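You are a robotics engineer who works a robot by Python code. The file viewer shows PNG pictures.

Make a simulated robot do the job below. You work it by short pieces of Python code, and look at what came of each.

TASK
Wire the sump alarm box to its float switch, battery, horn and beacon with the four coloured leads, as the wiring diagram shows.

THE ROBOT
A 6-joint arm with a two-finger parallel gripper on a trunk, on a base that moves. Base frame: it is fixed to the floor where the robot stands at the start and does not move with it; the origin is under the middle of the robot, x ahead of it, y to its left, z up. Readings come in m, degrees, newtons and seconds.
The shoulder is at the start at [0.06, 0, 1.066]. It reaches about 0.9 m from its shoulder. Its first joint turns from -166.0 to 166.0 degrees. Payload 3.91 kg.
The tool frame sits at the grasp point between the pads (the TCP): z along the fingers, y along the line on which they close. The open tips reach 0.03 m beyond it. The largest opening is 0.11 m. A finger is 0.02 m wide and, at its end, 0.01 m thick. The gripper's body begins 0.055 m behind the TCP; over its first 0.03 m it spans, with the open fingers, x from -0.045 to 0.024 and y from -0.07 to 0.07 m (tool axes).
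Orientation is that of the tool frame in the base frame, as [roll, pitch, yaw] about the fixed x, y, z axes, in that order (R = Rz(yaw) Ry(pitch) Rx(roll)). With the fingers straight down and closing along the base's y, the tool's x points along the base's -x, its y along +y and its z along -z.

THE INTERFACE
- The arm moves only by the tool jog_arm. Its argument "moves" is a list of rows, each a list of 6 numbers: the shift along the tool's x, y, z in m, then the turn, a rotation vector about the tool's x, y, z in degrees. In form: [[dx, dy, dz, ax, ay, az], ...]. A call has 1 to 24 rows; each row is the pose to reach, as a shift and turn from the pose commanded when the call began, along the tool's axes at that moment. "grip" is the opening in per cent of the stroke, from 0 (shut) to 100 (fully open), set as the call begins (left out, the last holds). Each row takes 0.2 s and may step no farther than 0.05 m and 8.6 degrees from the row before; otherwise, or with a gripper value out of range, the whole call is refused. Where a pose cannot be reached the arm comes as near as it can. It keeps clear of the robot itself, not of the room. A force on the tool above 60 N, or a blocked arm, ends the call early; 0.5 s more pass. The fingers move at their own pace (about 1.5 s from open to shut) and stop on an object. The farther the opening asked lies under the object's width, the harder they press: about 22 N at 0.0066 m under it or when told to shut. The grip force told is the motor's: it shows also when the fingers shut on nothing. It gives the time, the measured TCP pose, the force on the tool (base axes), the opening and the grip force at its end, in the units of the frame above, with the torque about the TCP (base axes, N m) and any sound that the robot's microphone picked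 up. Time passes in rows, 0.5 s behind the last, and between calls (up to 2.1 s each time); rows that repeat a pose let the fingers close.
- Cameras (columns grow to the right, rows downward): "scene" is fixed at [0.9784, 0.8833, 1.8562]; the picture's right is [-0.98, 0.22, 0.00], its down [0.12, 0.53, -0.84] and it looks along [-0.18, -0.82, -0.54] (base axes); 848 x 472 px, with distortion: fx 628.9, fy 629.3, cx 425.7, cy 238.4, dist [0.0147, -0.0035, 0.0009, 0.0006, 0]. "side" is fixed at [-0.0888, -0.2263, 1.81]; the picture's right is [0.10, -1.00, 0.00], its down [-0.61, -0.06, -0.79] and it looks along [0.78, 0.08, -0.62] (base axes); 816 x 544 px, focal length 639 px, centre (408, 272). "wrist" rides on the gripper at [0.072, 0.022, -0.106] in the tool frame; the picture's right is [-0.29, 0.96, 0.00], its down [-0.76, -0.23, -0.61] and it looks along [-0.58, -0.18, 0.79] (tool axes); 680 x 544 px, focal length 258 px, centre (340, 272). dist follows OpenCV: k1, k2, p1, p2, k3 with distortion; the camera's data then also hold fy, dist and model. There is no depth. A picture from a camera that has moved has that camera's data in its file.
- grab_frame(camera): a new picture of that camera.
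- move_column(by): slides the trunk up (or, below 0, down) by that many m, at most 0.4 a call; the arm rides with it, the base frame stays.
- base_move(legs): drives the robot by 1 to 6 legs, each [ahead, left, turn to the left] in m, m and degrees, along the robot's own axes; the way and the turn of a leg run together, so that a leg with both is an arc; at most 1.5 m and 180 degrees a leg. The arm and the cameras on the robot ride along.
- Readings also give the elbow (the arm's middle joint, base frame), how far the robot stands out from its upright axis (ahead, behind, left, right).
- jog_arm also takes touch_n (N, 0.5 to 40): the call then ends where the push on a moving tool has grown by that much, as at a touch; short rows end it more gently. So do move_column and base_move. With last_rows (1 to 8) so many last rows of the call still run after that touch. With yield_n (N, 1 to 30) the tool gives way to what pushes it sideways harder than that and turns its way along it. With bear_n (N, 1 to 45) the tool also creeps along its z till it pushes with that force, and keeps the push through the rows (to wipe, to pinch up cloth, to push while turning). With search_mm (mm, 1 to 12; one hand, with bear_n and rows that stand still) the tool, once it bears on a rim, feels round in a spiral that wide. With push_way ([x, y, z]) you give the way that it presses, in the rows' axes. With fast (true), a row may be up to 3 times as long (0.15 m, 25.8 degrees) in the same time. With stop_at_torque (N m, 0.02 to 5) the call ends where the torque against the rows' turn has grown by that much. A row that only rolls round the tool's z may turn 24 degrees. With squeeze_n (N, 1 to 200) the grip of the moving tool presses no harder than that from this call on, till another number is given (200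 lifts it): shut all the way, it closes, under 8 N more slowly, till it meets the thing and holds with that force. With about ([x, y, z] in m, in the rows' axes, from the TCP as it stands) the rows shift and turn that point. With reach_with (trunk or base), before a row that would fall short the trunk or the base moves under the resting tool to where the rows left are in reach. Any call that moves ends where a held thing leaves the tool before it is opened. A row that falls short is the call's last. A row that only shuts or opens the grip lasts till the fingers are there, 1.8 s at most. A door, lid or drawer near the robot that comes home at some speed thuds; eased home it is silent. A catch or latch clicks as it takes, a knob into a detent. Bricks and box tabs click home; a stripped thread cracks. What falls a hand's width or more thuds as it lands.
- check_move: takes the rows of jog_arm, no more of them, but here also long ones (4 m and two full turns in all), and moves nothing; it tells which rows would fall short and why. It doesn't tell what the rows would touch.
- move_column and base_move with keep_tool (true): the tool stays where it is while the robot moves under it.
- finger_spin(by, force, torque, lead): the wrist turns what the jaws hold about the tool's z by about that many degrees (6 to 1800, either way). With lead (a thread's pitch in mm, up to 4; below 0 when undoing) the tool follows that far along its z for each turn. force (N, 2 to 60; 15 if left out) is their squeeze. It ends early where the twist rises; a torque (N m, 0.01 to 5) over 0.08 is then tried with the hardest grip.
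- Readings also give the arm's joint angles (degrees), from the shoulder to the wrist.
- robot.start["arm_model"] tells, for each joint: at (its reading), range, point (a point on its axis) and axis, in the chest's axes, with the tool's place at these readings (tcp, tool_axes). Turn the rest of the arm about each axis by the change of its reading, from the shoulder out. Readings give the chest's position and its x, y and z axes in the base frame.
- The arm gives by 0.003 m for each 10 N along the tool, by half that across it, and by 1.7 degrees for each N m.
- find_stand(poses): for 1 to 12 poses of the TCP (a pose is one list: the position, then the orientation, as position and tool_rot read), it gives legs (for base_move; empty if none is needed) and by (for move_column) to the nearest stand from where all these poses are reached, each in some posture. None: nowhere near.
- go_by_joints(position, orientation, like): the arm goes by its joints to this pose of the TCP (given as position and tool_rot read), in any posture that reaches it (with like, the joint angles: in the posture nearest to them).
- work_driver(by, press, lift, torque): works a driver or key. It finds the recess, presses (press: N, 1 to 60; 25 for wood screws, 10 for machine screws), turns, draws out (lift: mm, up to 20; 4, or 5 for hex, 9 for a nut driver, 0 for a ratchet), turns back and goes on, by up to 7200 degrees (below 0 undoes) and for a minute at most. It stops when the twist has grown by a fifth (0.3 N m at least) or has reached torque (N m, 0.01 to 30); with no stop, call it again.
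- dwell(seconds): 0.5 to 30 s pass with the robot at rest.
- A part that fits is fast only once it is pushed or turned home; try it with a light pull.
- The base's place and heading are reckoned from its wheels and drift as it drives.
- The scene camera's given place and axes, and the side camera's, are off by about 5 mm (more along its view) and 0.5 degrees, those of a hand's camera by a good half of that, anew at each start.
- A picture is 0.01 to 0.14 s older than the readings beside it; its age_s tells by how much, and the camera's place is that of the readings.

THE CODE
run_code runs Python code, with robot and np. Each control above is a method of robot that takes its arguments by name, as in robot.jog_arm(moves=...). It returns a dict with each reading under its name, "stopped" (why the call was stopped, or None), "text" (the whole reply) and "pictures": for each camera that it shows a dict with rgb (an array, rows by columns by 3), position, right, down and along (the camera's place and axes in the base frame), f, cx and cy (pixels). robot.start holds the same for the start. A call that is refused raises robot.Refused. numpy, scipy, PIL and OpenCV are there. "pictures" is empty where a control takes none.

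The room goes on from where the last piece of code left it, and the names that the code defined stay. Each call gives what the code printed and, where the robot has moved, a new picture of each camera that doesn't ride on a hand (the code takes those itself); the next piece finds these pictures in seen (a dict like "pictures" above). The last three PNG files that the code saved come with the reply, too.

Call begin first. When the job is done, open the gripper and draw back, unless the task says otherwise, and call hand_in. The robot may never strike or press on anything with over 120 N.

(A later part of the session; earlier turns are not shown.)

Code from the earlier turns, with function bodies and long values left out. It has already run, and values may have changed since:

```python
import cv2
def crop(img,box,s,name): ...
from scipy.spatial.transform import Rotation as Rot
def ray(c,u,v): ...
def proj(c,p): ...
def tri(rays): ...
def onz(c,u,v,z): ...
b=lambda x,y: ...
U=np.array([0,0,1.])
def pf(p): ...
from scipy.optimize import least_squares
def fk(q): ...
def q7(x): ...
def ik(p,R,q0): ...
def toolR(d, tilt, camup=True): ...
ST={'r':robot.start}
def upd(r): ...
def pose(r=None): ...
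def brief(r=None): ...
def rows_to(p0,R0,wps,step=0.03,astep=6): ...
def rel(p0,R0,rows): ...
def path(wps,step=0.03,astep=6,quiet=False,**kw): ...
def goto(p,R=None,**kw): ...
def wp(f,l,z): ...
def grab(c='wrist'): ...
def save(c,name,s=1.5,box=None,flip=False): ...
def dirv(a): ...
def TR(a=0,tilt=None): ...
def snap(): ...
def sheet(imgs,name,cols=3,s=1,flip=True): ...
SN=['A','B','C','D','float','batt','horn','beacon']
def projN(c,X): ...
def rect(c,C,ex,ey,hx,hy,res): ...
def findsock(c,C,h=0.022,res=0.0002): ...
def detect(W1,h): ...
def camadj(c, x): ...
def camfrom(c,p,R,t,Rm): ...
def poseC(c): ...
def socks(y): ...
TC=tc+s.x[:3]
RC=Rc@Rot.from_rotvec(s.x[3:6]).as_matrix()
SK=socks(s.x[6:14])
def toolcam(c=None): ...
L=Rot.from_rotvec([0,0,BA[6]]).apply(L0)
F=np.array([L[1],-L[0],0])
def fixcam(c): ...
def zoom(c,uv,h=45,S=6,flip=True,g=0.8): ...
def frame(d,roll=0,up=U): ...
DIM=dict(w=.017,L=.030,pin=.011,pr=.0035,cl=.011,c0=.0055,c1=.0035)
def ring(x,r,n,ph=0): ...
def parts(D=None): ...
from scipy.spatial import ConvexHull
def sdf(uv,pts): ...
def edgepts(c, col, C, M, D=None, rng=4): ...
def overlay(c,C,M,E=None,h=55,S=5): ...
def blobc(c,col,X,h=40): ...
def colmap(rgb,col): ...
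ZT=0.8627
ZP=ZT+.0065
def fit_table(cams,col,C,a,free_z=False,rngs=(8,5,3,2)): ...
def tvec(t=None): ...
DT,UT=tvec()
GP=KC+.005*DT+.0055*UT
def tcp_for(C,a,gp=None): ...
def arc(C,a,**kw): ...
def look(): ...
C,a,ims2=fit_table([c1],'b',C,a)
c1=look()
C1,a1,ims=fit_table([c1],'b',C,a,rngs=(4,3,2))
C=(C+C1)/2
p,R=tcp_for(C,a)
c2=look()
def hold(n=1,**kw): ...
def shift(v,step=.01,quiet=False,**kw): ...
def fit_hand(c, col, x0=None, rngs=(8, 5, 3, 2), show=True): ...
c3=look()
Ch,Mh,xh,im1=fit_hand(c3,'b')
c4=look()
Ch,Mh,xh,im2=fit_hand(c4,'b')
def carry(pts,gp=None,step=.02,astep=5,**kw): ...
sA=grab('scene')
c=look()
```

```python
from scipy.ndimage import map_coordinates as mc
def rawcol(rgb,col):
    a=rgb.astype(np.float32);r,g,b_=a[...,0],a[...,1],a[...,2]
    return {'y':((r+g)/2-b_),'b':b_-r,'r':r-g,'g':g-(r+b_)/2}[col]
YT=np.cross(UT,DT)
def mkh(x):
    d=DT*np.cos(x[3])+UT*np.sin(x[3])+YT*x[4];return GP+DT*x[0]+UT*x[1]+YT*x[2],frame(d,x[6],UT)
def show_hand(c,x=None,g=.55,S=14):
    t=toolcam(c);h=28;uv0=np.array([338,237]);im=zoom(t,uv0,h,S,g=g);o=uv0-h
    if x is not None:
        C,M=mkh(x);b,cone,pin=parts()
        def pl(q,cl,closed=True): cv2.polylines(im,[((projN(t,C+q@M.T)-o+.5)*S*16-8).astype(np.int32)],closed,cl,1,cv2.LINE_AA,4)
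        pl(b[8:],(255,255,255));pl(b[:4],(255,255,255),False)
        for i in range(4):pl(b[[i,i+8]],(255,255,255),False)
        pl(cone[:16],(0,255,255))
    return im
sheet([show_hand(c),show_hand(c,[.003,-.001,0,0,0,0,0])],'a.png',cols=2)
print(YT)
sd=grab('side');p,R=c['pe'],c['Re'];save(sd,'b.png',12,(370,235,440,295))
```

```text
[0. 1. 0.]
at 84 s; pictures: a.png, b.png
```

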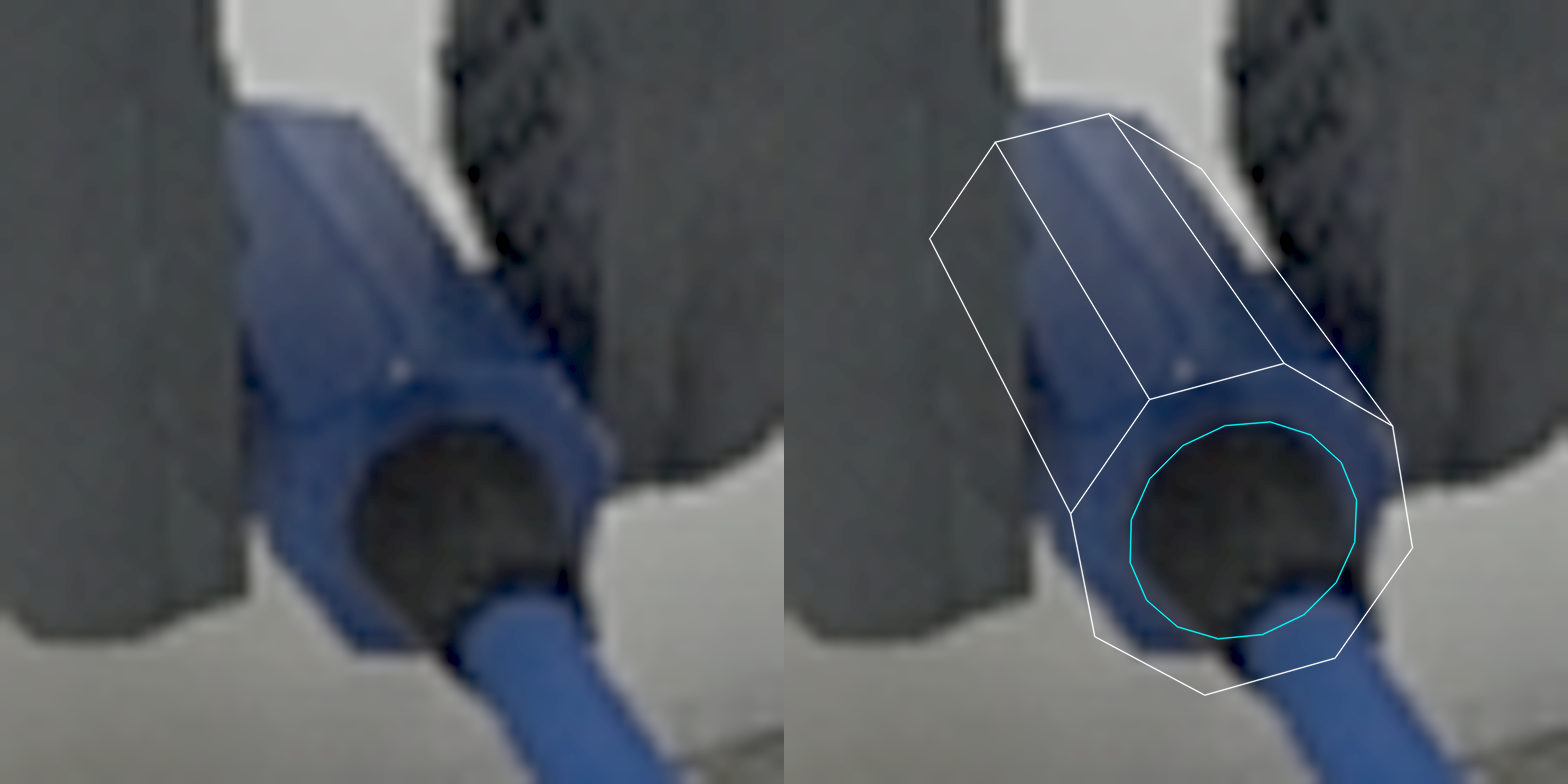

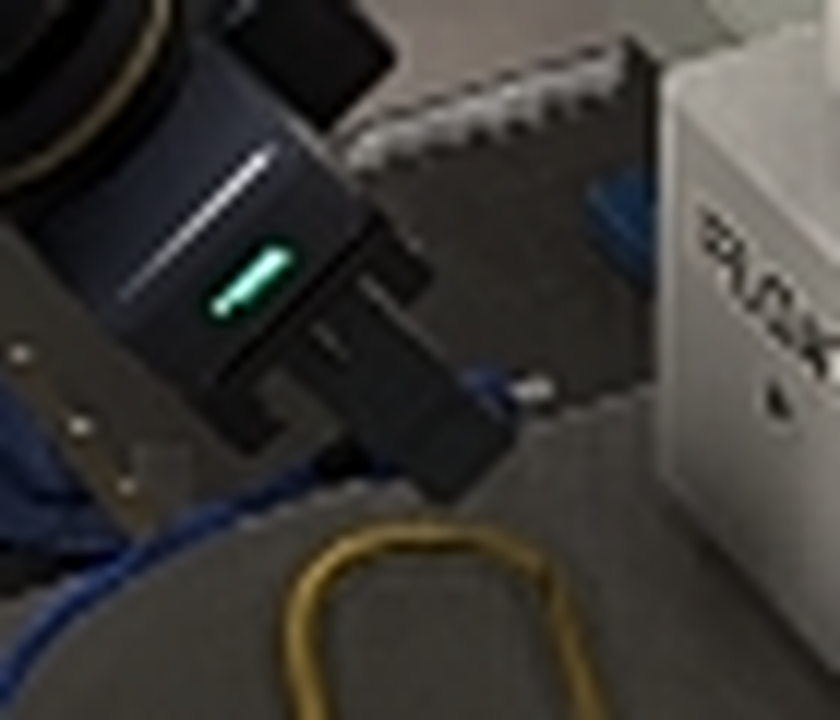

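```python
from scipy.optimize import minimize
DIM['c0']=.0042
def fit_hand(c,col=None,x0=None):
    t=toolcam(c);a_=255*(c['rgb'][190:290,290:390]/255.)**.55
    Gs={}
    for sg in (1.3,.6):
        b_=cv2.GaussianBlur(a_,(0,0),sg);Gs[sg]=(np.gradient(b_,axis=1),np.gradient(b_,axis=0))
    fing=ConvexHull(projN(t,np.array([[x,y,z] for x in(-.01,.01) for y in(.0052,.02) for z in(-.02,.028)]))).equations
    b,cone,pin=parts();nrm=ring(0,1,8,np.pi/4)  # facet i between vertex i and i+1
    def segs(x,fixed=None):
        C,M=mkh(x);B=C+b@M.T;uv=projN(t,B);cu=projN(t,C+cone@M.T)
        if fixed is None:
            vis=((nrm@M.T)*(t['position']-B[:8])).sum(1)>0;sg=[]
            for i in range(8):
                sg.append((8+i,8+(i+1)%8,1,5))
                if vis[i]: sg.append((i,(i+1)%8,2,5))
                if vis[i] or vis[i-1]: sg.append((i,i+8,1 if vis[i]!=vis[i-1] else .5,14))
            for i in range(16): sg.append((16+i,16+(i+1)%16,1,2))
            A_=[];
            for i,j,w,n in sg:
                for s in (np.arange(n)+.5)/n: A_.append((i,j,w,s))
            A_=np.array(A_);i,j=A_[:,0].astype(int),A_[:,1].astype(int);V=np.r_[uv,cu];q=V[i]+(V[j]-V[i])*A_[:,3:4]
            ok=(q@fing[:,:2].T+fing[:,2]).max(1)>1.0
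            ok&=np.where(i<16,sdf(cu,q)>1.0,sdf(cu[16:],q)>1.5)
            return A_[ok]
        i,j=fixed[:,0].astype(int),fixed[:,1].astype(int);V=np.r_[uv,cu];e=V[j]-V[i];q=V[i]+e*fixed[:,3:4];e/=np.linalg.norm(e,axis=1)[:,None]+1e-9
        return q,np.c_[e[:,1],-e[:,0]]
    sc=np.array([.003,.001,.001,.06,.015,1,1.])
    def cost(z,fx,sg):
        x=z*sc;q,n=segs(x,fx);q=q-[290,190];gx,gy=Gs[sg]
        g=np.sqrt(sum((mc(gx[...,k],[q[:,1],q[:,0]],order=1)*n[:,0]+mc(gy[...,k],[q[:,1],q[:,0]],order=1)*n[:,1])**2 for k in range(3)))
        return -(fx[:,2]*np.log1p(g/8)).sum()/fx[:,2].sum()+.004*((z[0]-.7)**2+z[1]**2+z[2]**2+z[3]**2+z[4]**2)+z[5]**2
    best=[]
    for roll in (-.3,-.1,.1,.3):
        x=np.array([.003,0,0,0,0,0,roll]) if x0 is None else np.r_[x0[:6],roll];z=x/sc
        for sg in (1.3,.6,.6):
            fx=segs(z*sc);s=minimize(cost,z,args=(fx,sg),method='Nelder-Mead',options=dict(initial_simplex=z+np.r_[np.zeros((1,7)),np.diag([.4,.5,.5,.4,.5,.1,.1])],maxfev=500,xatol=.01,fatol=1e-4));z=s.x
        best.append((s.fun,z*sc))
    best.sort(key=lambda e:e[0]);x=best[0][1];C,M=mkh(x);tip=C+M[:,0]*(DIM['L']/2+DIM['pin'])
    for f_,x_ in best[:2]:
        C_,M_=mkh(x_);d=C_+M_[:,0]*(DIM['L']/2+DIM['pin'])-GP
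        print('in hand %.3f: ax,up,y mm'%f_,np.round(x_[:3]*1e3,1),'pitch,yaw,roll',np.round(np.degrees(x_[[3,4,6]]),1),'tip',np.round(np.array([d@DT,d@UT,d@YT])*1e3,1))
    return x,tip
ims=[]
for cc in (c3,c4,c):
    xh,tip=fit_hand(cc);ims.append(show_hand(cc,xh,S=10))
sheet(ims,'a.png',cols=3)
```

```text
in hand -1.125: ax,up,y mm [ 4.  -0.5  0.3] pitch,yaw,roll [ 0.4  0.7 19.4] tip [27.5 -0.3  0.5]
in hand -1.061: ax,up,y mm [ 3.7 -0.2 -0.3] pitch,yaw,roll [ 1.1 -1.2 13.2] tip [27.2  0.2 -0.8]
in hand -1.367: ax,up,y mm [ 4.  -0.5  0.3] pitch,yaw,roll [ 0.4  0.7 19.5] tip [27.5 -0.3  0.5]
in hand -1.367: ax,up,y mm [ 4.1 -0.5  0.2] pitch,yaw,roll [ 0.4  0.7 19.5] tip [27.6 -0.3  0.5]
in hand -1.397: ax,up,y mm [ 4.3 -0.5  0.3] pitch,yaw,roll [ 0.8  0.9 20.8] tip [27.8 -0.1  0.6]
in hand -1.388: ax,up,y mm [ 4.4 -0.9  0.1] pitch,yaw,roll [-0.5  0.1 21. ] tip [27.9 -1.1  0.1]
at 84 s; pictures: a.png
```

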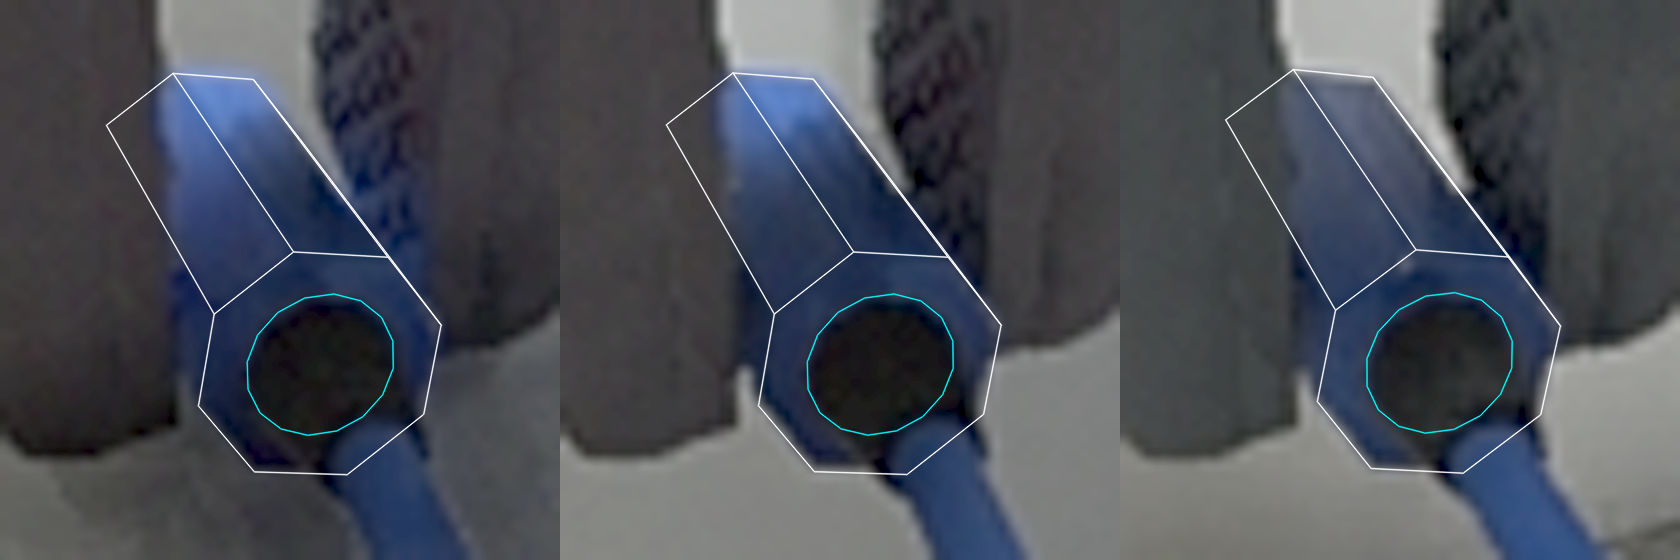

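```python
def refine(c,names=None,verbose=True):
    obs=[]
    for k in names or SN:
        u,v=projN(c,SK[k])
        if not(12<u<668 and 12<v<532): continue
        o=findsock(c,SK[k],h=.012)
        if o and o[0]>.92: obs.append((k,projN(c,o[1])))
    def mk(d): return c['pe']+d[:3],Rot.from_rotvec(d[3:]).as_matrix()@c['Re']
    def res(d):
        cc=camfrom(c,*mk(d),TC,RC);return np.concatenate([(projN(cc,SK[k])-uv)/.15 for k,uv in obs]+[d[:3]/.0007,d[3:]/.0015])
    s=least_squares(res,np.zeros(6),x_scale=.001);p,R=mk(s.x)
    if verbose: print('refine',[k for k,_ in obs],'d(f,l,z) mm',np.round(np.array([s.x[:3]@F,s.x[:3]@L,s.x[2]])*1e3,1),'cost %.1f'%s.cost)
    return p,R
def tiperr(c,k,tip,verbose=True):
    p,R=refine(c,verbose=verbose);e=p+R@tip-SK[k];e=np.array([e@F,e@L,e[2]]);d=R@DT
    print('tip - socket (f,l,z) mm',np.round(e*1e3,1),'axis yaw %.1f pitch %.1f'%(np.degrees(d@L),np.degrees(d[2])));return e
tip=GP+.0245*DT+.0009*UT+.0003*YT
p,R=tcp_for(SK['float']-.015*F,0,tip);goto(p,R,step=.01)
c=look();e=tiperr(c,'float',tip)
save(c,'b.png',flip=True);sheet([show_hand(c)],'a.png',cols=1)
```

```text
t 85.3 stop None pf [-0.0514  0.2213  0.9328] rot [-179.8, 34.8, 124.6] F(f,l,z) [-0.9  0.3  0.2] grip 0.0126 22.2 q [-25.9, 59.3, 0.0, 57.0, -26.2, 34.5, 43.7] []
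refine ['batt', 'horn'] d(f,l,z) mm [-0.  -0.4  0.5] cost 0.5
tip - socket (f,l,z) mm [-14.4  -0.5  -1.6] axis yaw 0.1 pitch -0.1
at 86 s; pictures: scene, side, b.png, a.png
```

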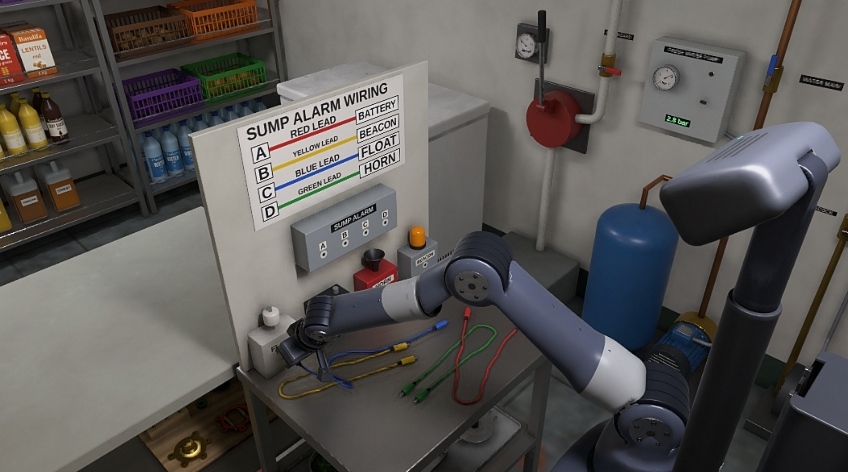

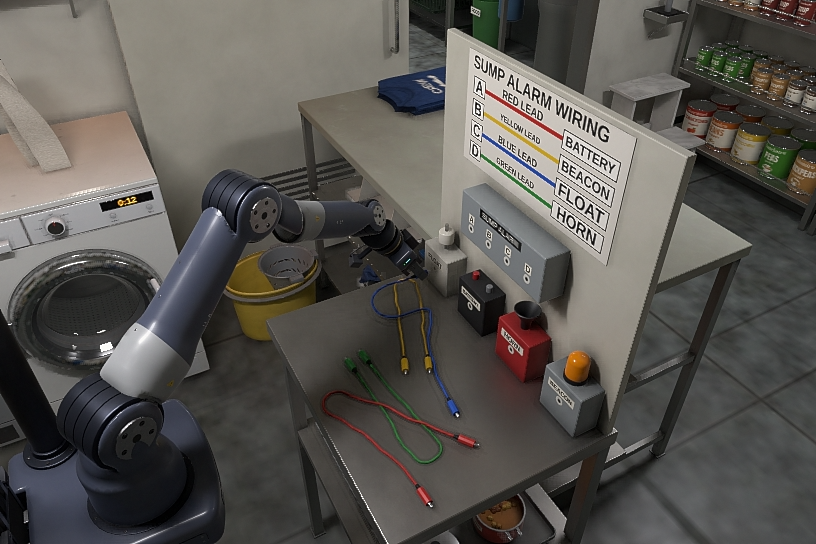

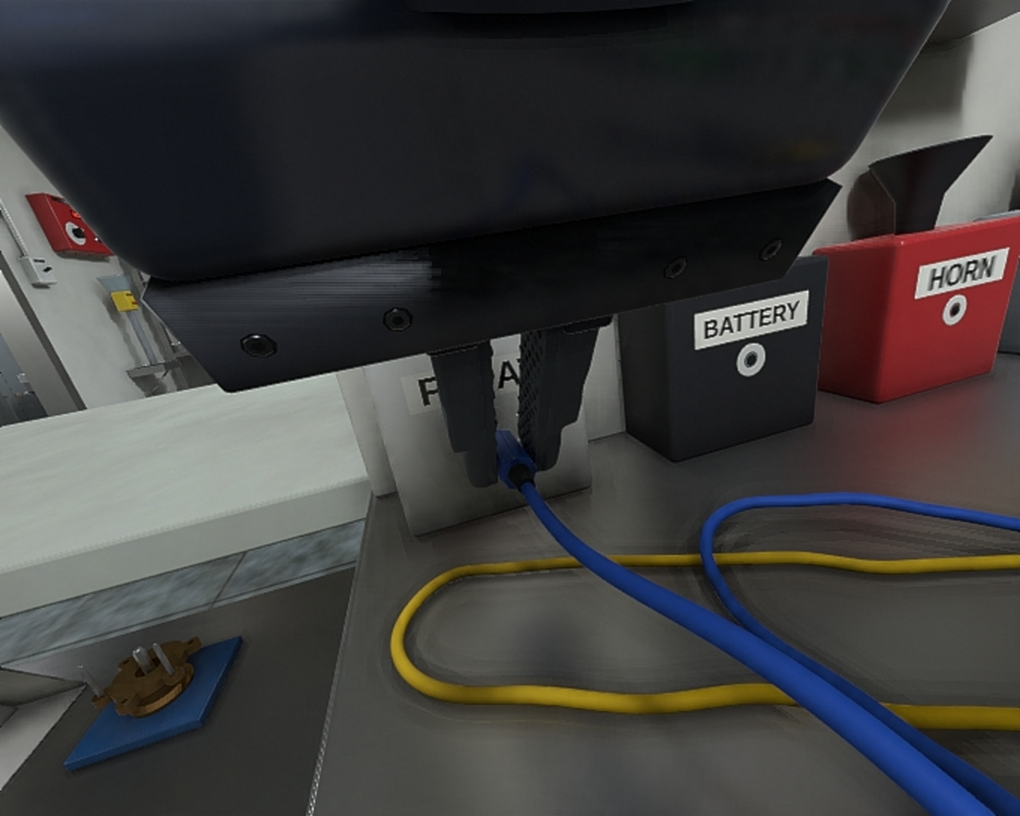

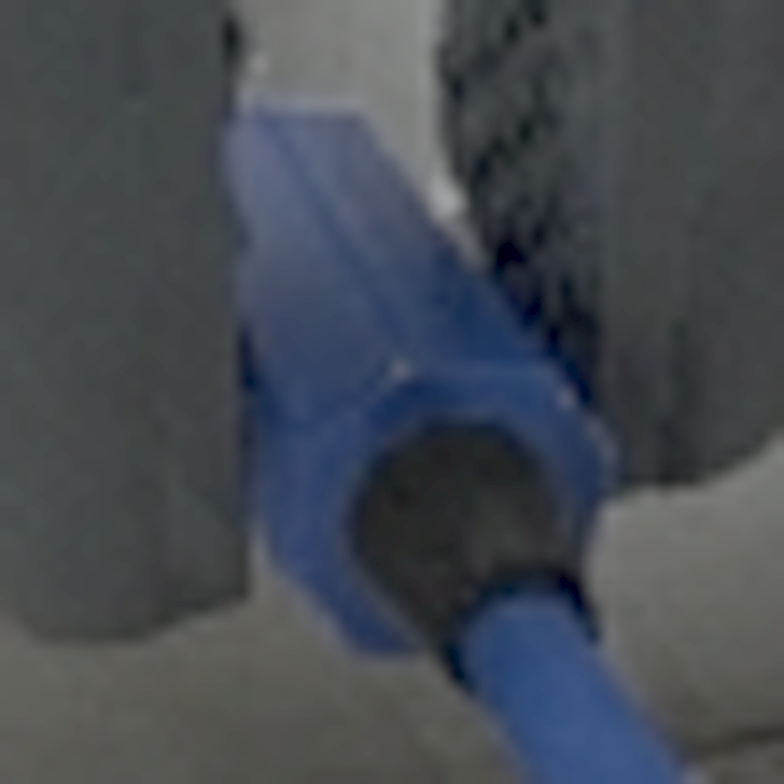

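```python
def fl(f=0,l=0,z=0): return F*f+L*l+U*z
def force(t=.7):
    r=upd(robot.dwell(seconds=t));f=np.array(r['force']);return np.array([f@F,f@L,f[2]])
shift(fl(.006,-e[1],-e[2]),step=.004,quiet=True,touch_n=3)
c=look();e=tiperr(c,'float',tip);f0=force(1);print('F0',f0)
shift(fl(0,-e[1]*.8,-e[2]*.8),quiet=True)
r=shift(fl(-e[0]+.004),step=.001,touch_n=3);print(r['text'])
c=look();e=tiperr(c,'float',tip);print(force()-f0)
sheet([show_hand(c)],'a.png',cols=1)
```

```text
refine ['batt', 'horn'] d(f,l,z) mm [-0.2 -0.  -0.3] cost 0.1
tip - socket (f,l,z) mm [-9.1  0.6 -0. ] axis yaw 0.2 pitch -0.1
F0 [-0.2781 -0.0513 -0.1   ]
t 91.4 stop stopped in row 11: the force on the tool changed by as much as was asked; the commanded pose now lies on the row's line, as far along as the tool got pf [-0.0374  0.2215  0.9342] rot [-179.9, 35.0, 124.9] F(f,l,z) [1.5 1.6 0.3] grip 0.0126 22.1 q [-25.3, 61.1, 0.0, 53.0, -24.5, 36.0, 41.2] []
time: 91.4
position: [1.057, -0.1241, 0.9342]
tool_rot: [-179.9, 35.0, 124.9]
force: [2.2, -0.3, 0.3]
wrist_torque: [-0.04, -0.06, 0.02]
grip_width: 0.0126
grip_force: 22.1
joint angles: [-25.3, 61.1, 0.0, 53.0, -24.5, 36.0, 41.2]
elbow: [0.7338, 0.1197, 1.2687]
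joints allow a turn about the tool's z of: [130.0, -210.0]
trunk travel left (down, up): [-0.506, 0.084]
robot x, y, heading: [0.4403, 0.3227, -55.5]
stands out: [0.746, 0.296, 0.316, 0.296]
chest position: [0.4393, 0.3226, 1.0667]
chest axes: [[0.5674, -0.8234, -0.0012], [0.8234, 0.5674, -0.0012], [0.0017, -0.0003, 1.0]]
stopped in row 11: the force on the tool changed by as much as was asked; the commanded pose now lies on the row's line, as far along as the tool got
refine ['batt', 'horn'] d(f,l,z) mm [-0.1 -0.1 -0.2] cost 0.1
tip - socket (f,l,z) mm [-0.6 -0.1 -0.3] axis yaw 0.2 pitch -0.2
[ 0.2538  2.132  -1.4   ]
at 93 s; pictures: scene, side, a.png
```

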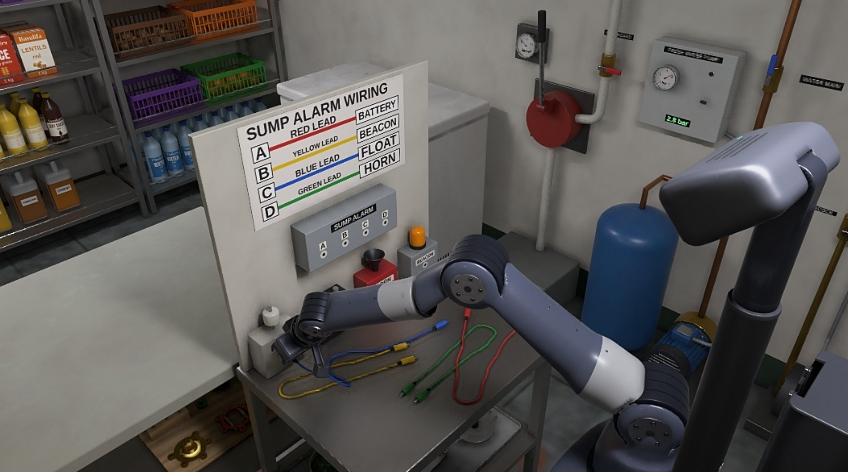

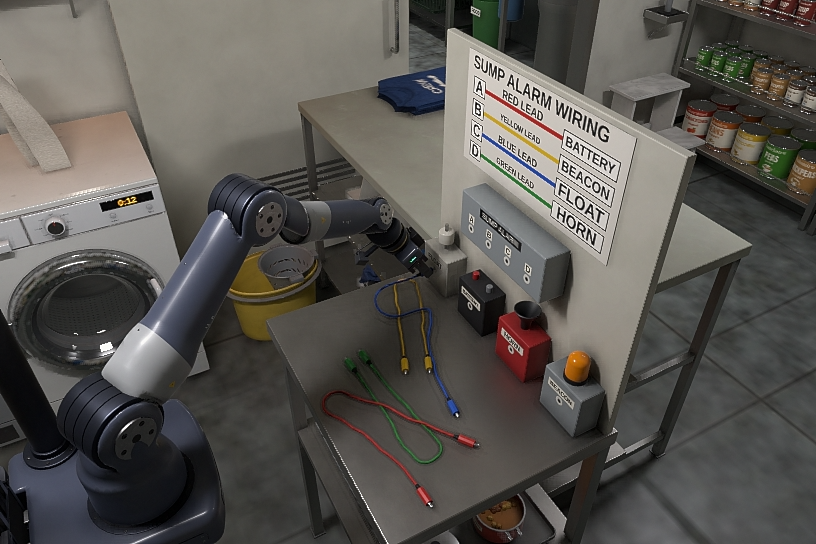

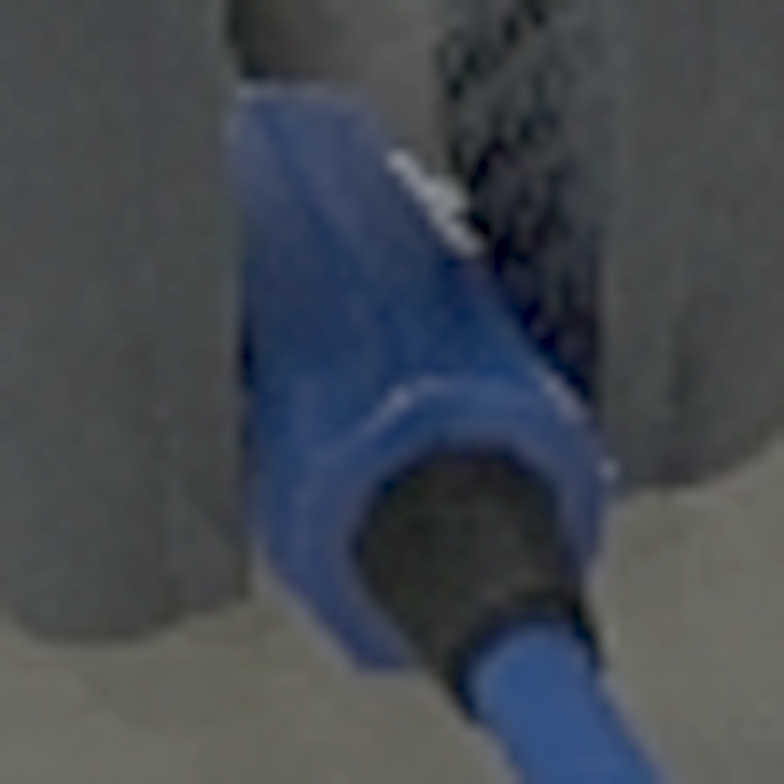

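```python
xh,tip2=fit_hand(c)
def step_in(df,dl=0,dz=0,tn=12):
    r=shift(fl(df,dl,dz),step=.0008,quiet=True,touch_n=tn);snd=[l for l in r['text'].split('\n') if 'sound' in l or 'click' in l or 'heard' in l]
    f=force()-f0;c=fixcam(dict(grab(),p=pose()[0],R=pose()[1]));p,R=refine(c,verbose=False);e=p+R@tip-SK[TGT]
    print('tip',np.round(np.array([e@F,e@L,e[2]])*1e3,1),'F',np.round(f,1),snd);return f,c
TGT='float';tip=GP+.0277*DT-.0004*UT+.0003*YT
f,c=step_in(.001,.0003,.0005)
f,c=step_in(.0015,np.clip(f[1]*.00015,-.0005,.0005),np.clip(f[2]*.00015,-.0005,.0005)+.0002)
xh,tip2=fit_hand(c);sheet([show_hand(c,xh)],'a.png',cols=1)
```

```text
in hand -1.187: ax,up,y mm [ 3.2 -0.7 -0.3] pitch,yaw,roll [ 1.5 -1.5 22.2] tip [26.7 -0.  -0.9]
in hand -1.171: ax,up,y mm [ 3.3 -0.2 -0.1] pitch,yaw,roll [ 3.4 -0.7 22.4] tip [26.8  1.2 -0.4]
tip [ 3.  -0.5 -1.8] F [-2.1  1.6 -2. ] []
tip [ 3.3 -0.1 -1.4] F [-3.9  0.3 -1.9] []
in hand -1.145: ax,up,y mm [ 3.7 -1.6  0.1] pitch,yaw,roll [-1.3  0.6 27.3] tip [27.2 -2.2  0.4]
in hand -1.130: ax,up,y mm [ 3.4 -0.6 -0.2] pitch,yaw,roll [ 2.  -1.2 28.9] tip [26.9  0.2 -0.7]
at 95 s; pictures: scene, side, a.png
```

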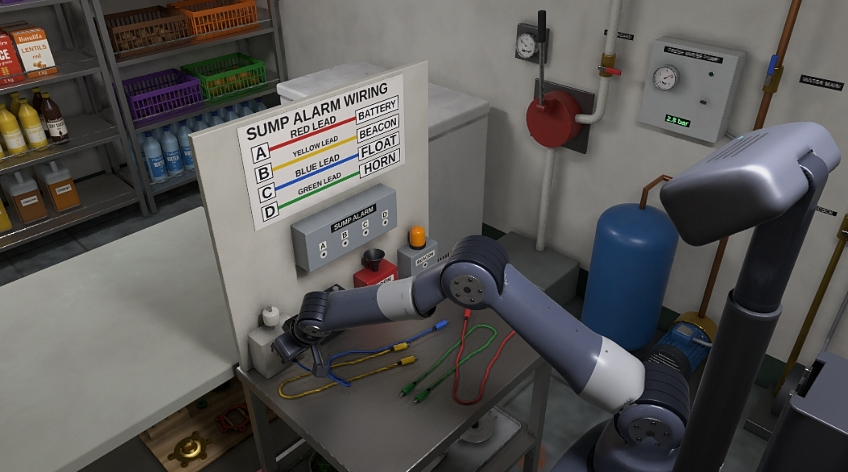

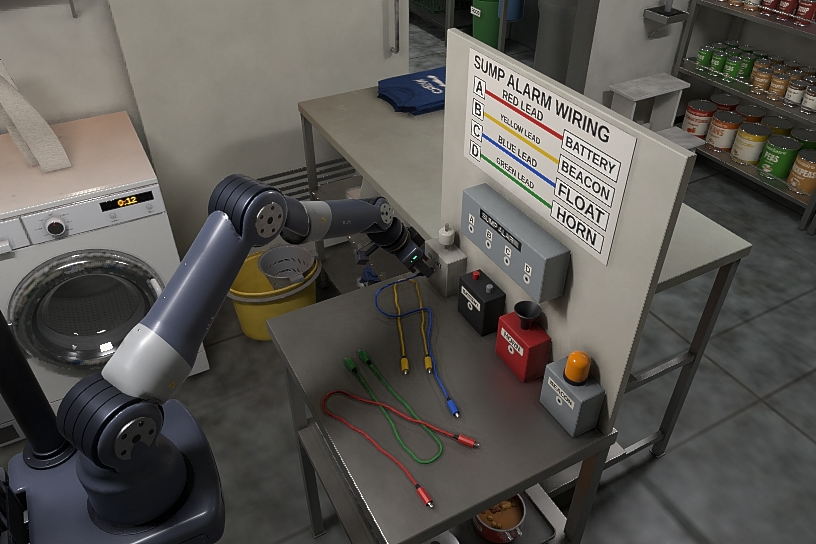

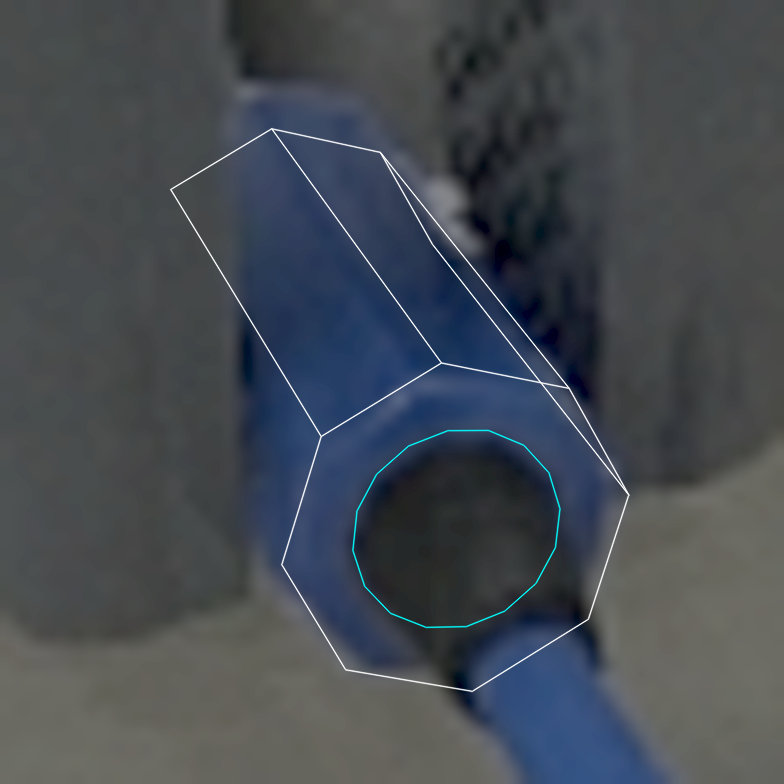

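```python
def avg(cam,n=6):
    cs=[grab(cam) for _ in range(n)];c=dict(cs[0]);c['rgb']=np.mean([k['rgb'] for k in cs],0).round().astype(np.uint8);return c
sd=avg('side');im=zoom(sd,(428,268),22,18,g=.6)
c=look();p,R=refine(c);cc=camfrom(avg('wrist'),p,R,TC,RC)
im2=zoom(cc,(343,248),22,18,g=.5);im2=np.clip((im2.astype(float)-50)*2,0,255).astype(np.uint8);o=np.array([343-22,248-22])
for rr in (.003,.009):
    t=np.linspace(0,6.283,40);uv=projN(cc,SK['float']+rr*(np.outer(np.cos(t),L)+np.outer(np.sin(t),U)))
    for q in uv: cv2.circle(im2,tuple(((q-o+.5)*18).astype(int).tolist()),2,(255,255,0),-1)
sheet([im,im2[::-1,::-1].copy()],'a.png',cols=2,flip=False)
```

```text
refine ['batt', 'horn'] d(f,l,z) mm [-0.1 -0.3 -0.2] cost 0.4
at 96 s; pictures: scene, side, a.png
```

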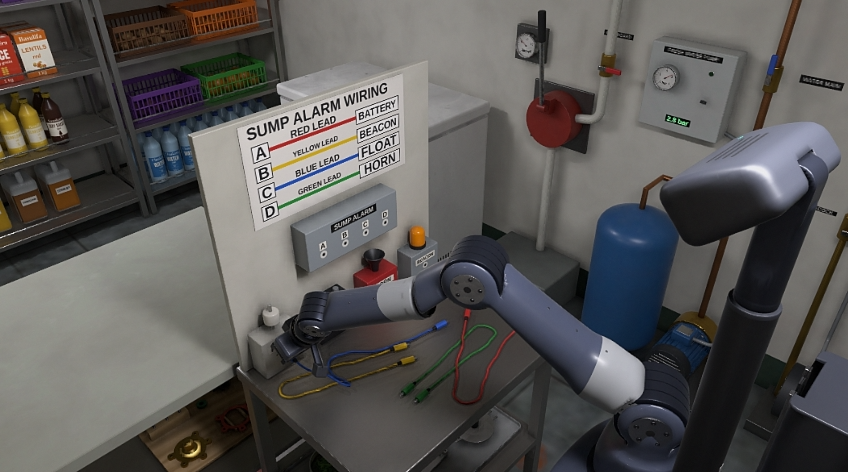

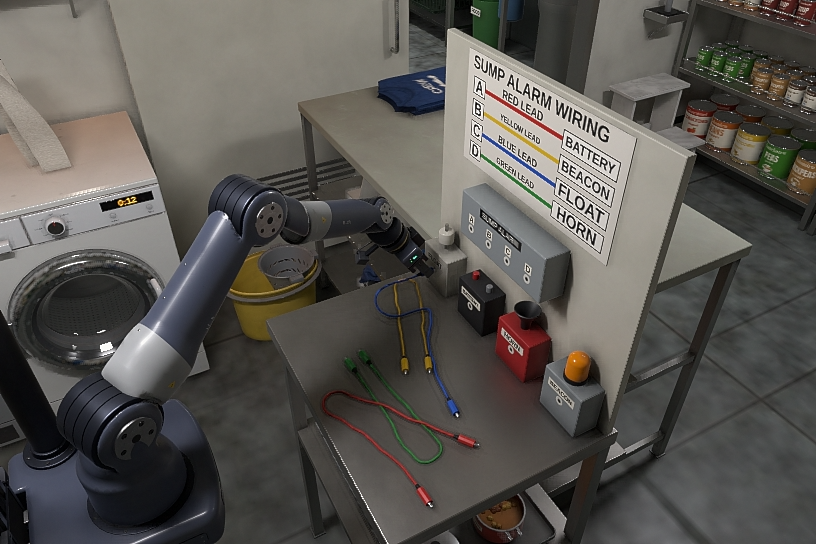

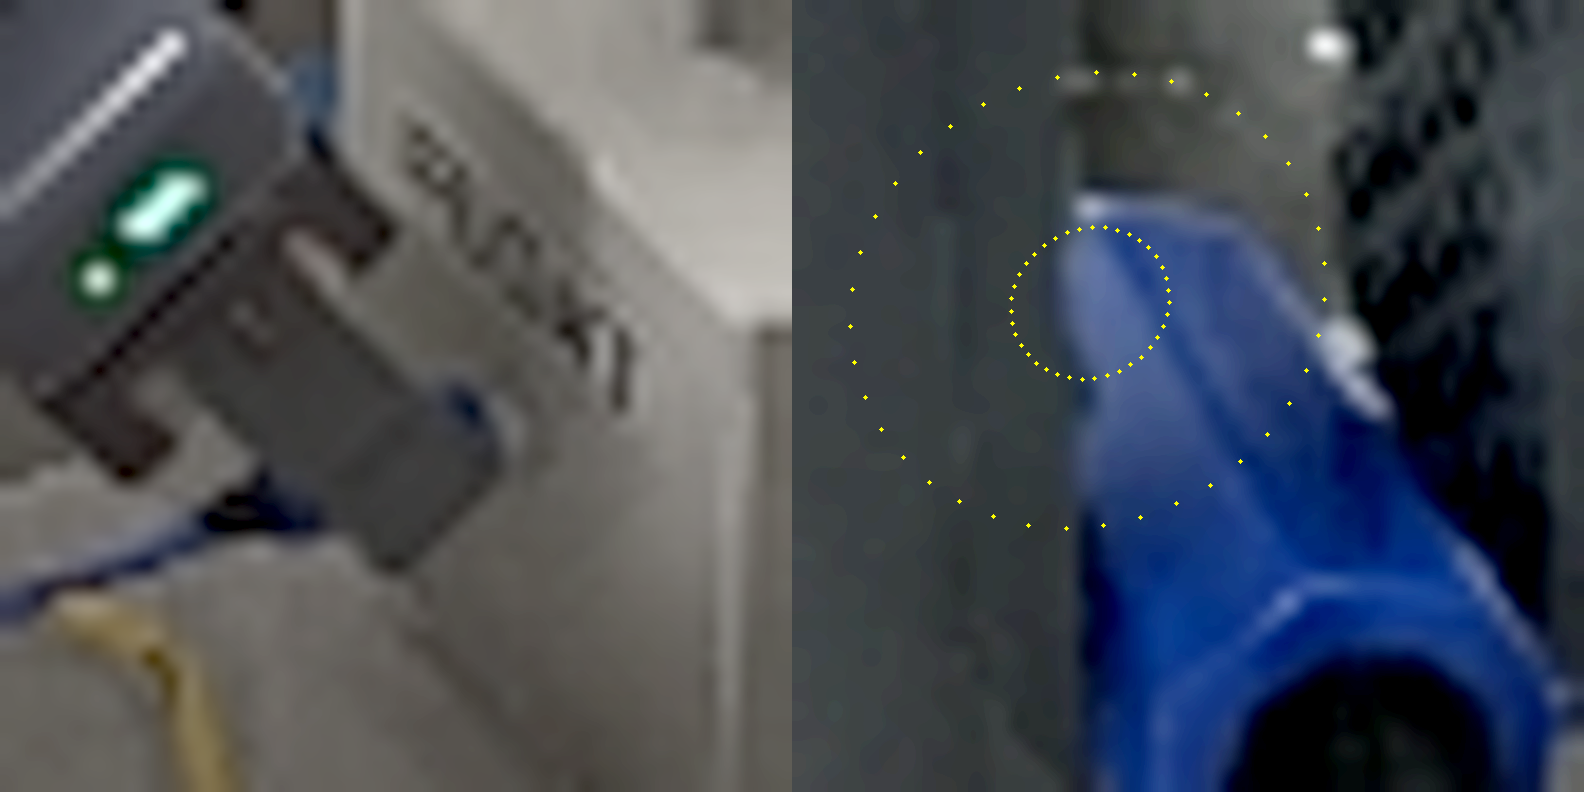

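```python
ims=[]
for i in range(5):
    f,c=step_in(.0015,np.clip(f[1]*.00012,-.0004,.0004),np.clip(f[2]*.00012,-.0004,.0004)+.0002)
    ims.append(show_hand(c,S=9))
    if f[0]<-14 or ST['r']['stopped']: break
print(ST['r']['text'])
sheet(ims,'a.png',cols=3)
```

```text
tip [ 4.3  0.  -1.5] F [-5.2  0.4 -1.4] []
tip [ 5.  -0.1 -1.5] F [-6.4 -0.7 -2.3] []
tip [ 6.  -0.2 -1.7] F [-9.7  0.1 -1.4] []
tip [ 6.2  0.3 -1.4] F [-11.3  -0.6  -0.8] []
tip [ 8.8 -0.  -1.5] F [-7.9 -0.4 -1.6] []
time: 103.0
position: [1.0593, -0.1294, 0.9351]
tool_rot: [-179.7, 34.2, 124.7]
force: [-5.0, 6.5, -1.7]
mean force: [-5.04, 7.48, -1.78]
wrist_torque: [0.18, 0.16, 0.0]
grip_width: 0.0126
grip_force: 22.2
joint angles: [-25.0, 62.3, 0.0, 50.3, -22.8, 38.1, 39.3]
elbow: [0.7372, 0.1191, 1.2622]
trunk travel left (down, up): [-0.506, 0.084]
robot x, y, heading: [0.4403, 0.3227, -55.5]
stands out: [0.751, 0.296, 0.316, 0.296]
chest position: [0.4389, 0.3232, 1.0667]
chest axes: [[0.5675, -0.8234, -0.0006], [0.8234, 0.5675, -0.0012], [0.0013, 0.0002, 1.0]]
at 103 s; pictures: scene, side, a.png
```

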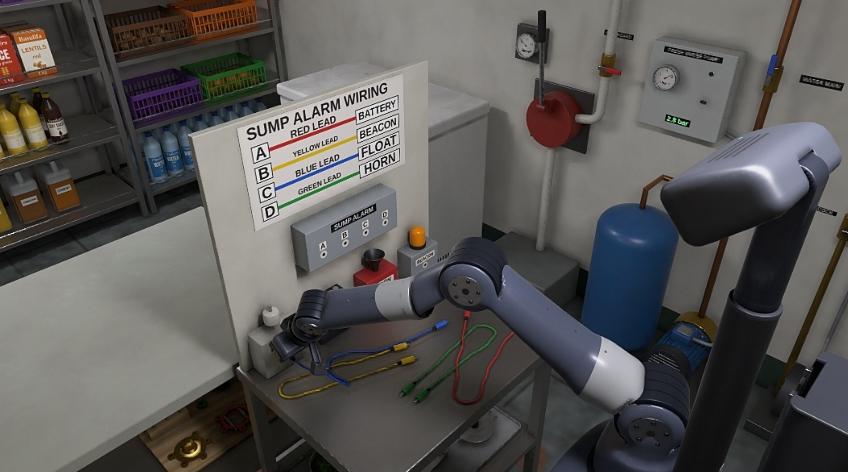

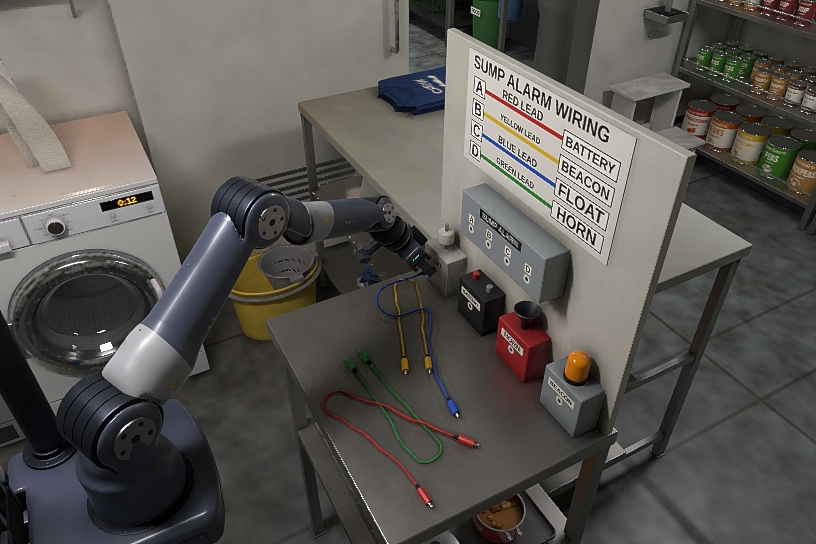

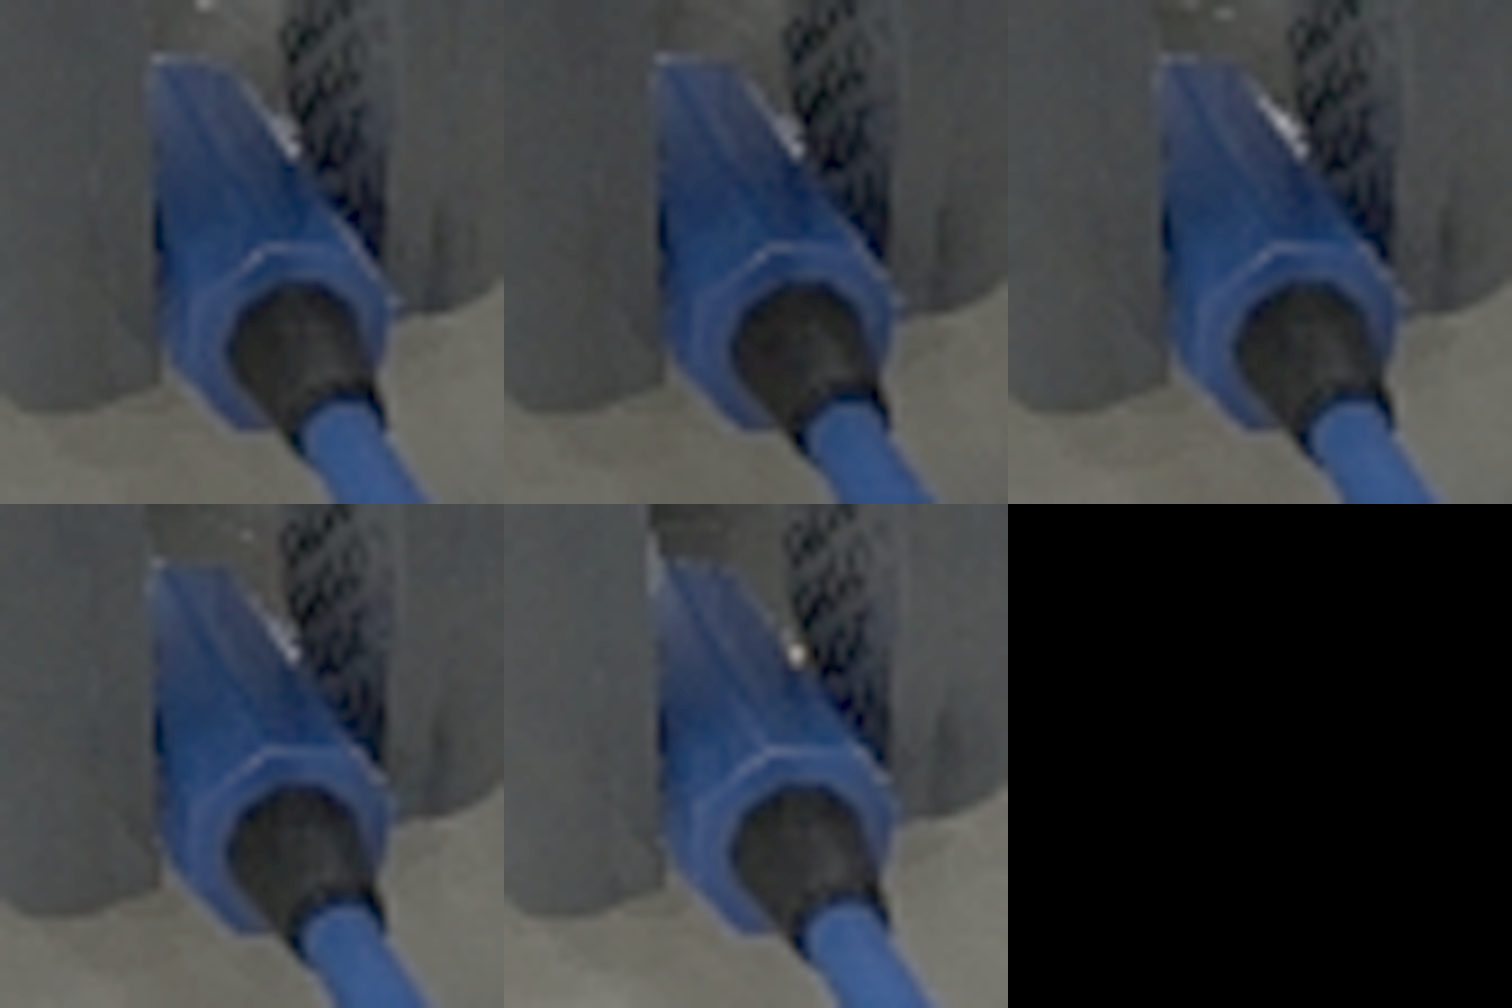

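```python
for i in range(3):
    f,c=step_in(.0015,0,0.0)
    print([ (k,v) for k,v in ST['r'].items() if k not in ('text','pictures') and k not in robot.start])
    if f[0]<-14: break
print('ease')
for i in range(8):
    f,c=step_in(-min(.003,max(.0008,(-f[0]+3)*.0003)),np.clip(f[1]*.00012,-.0004,.0004),np.clip(f[2]*.00012,-.0004,.0004))
    if f[0]>2.0: break
sheet([show_hand(c,S=9)],'a.png',cols=1)
```

```text
tip [10.2 -0.1 -1.2] F [-8.3  0.1  0.8] ['heard: snap']
[('mean force', [-4.95, 7.54, 0.46])]
tip [10.6 -0.4 -1.7] F [-12.4  -0.8   0.8] []
[('mean force', [-8.06, 9.81, 1.11])]
tip [10.6 -0.3 -1.5] F [-16.5  -2.2   0.9] []
[('mean force', [-10.78, 12.1, 0.96])]
ease
tip [10.8 -0.3 -1.4] F [-7.4  1.6  0.3] []
tip [10.6 -0.5 -1.2] F [-3.1  1.2 -2.5] []
tip [10.7 -0.4 -1.1] F [ 2.2  0.3 -0.9] []
at 112 s; pictures: scene, side, a.png
```

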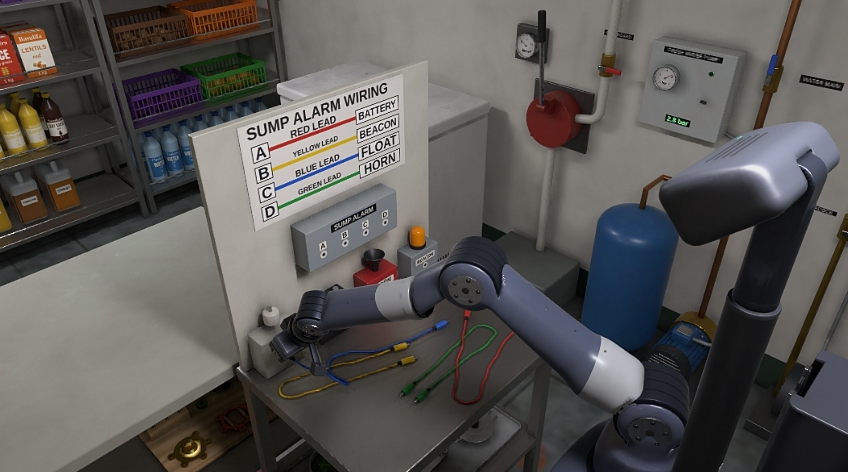

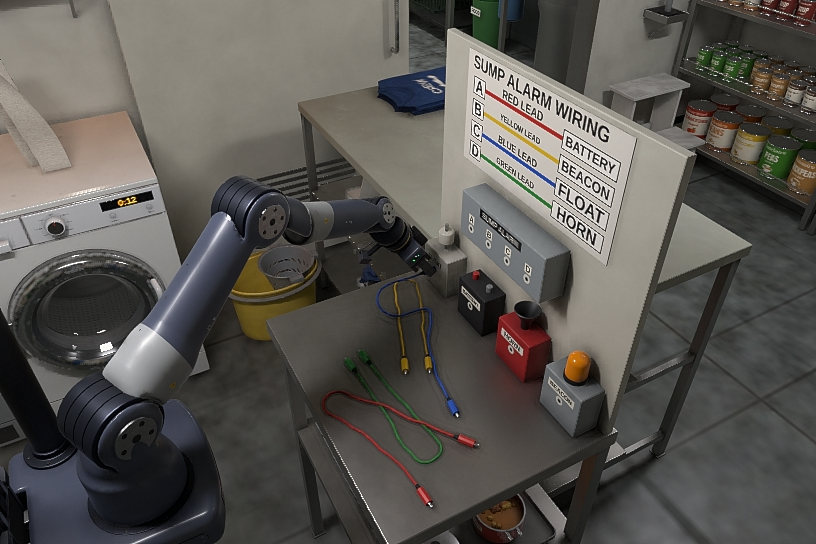

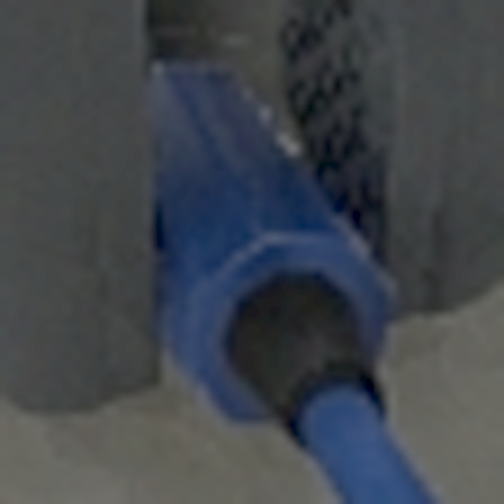

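```python
def release():
    hold(1,grip=28);p,R=pose()
    path([(p+fl(-.008,0,.02),R),(p+fl(-.04,0,.08),R)],step=.01,touch_n=6)
step_in(.0005)
release()
c=look();save(c,'a.png',flip=True)
def survey(name='b.png',poses=((-.2,.1,1.1),(-.2,-.1,1.1))):
    cs=[]
    for f,l,z in poses:
        goto(wp(f,l,z),TR(0,0),quiet=True,grip=100);cs.append(look())
    tops=[]
    for c in cs:
        im,X=rect(c,wp(-.17,0,ZT+.004),-L,-F,.32,.23,.0008);tops.append(grid(im))
    sheet(tops,name,cols=len(tops),flip=False);return cs
def grid(im):
    im=im.copy()
    for l in np.arange(-.3,.31,.1):
        x=int((.32-l)/.0008);cv2.line(im,(x,0),(x,im.shape[0]),(120,120,120),1);cv2.putText(im,'%.1f'%l,(x+2,12),0,.45,(255,255,255),1)
    for f in np.arange(-.3,.01,.1):
        y=int((.06-f)/.0008);cv2.line(im,(0,y),(im.shape[1],y),(120,120,120),1);cv2.putText(im,'%.1f'%f,(2,y-2),0,.45,(255,255,255),1)
    return im
cs=survey(poses=((-.14,.1,1.1),(-.14,-.1,1.1)))
```

```text
tip [10.7 -0.6 -1. ] F [ 1.8  1.  -1.8] []
t 118.2 stop None pf [-0.0711  0.2227  1.0157] rot [-179.7, 34.7, 124.9] F(f,l,z) [ 0.4 -0.5  0.3] grip 0.0305 0.0 q [-26.7, 50.4, 0.0, 58.4, -22.7, 41.6, 39.7] []
at 124 s; pictures: scene, side, a.png, b.png
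```

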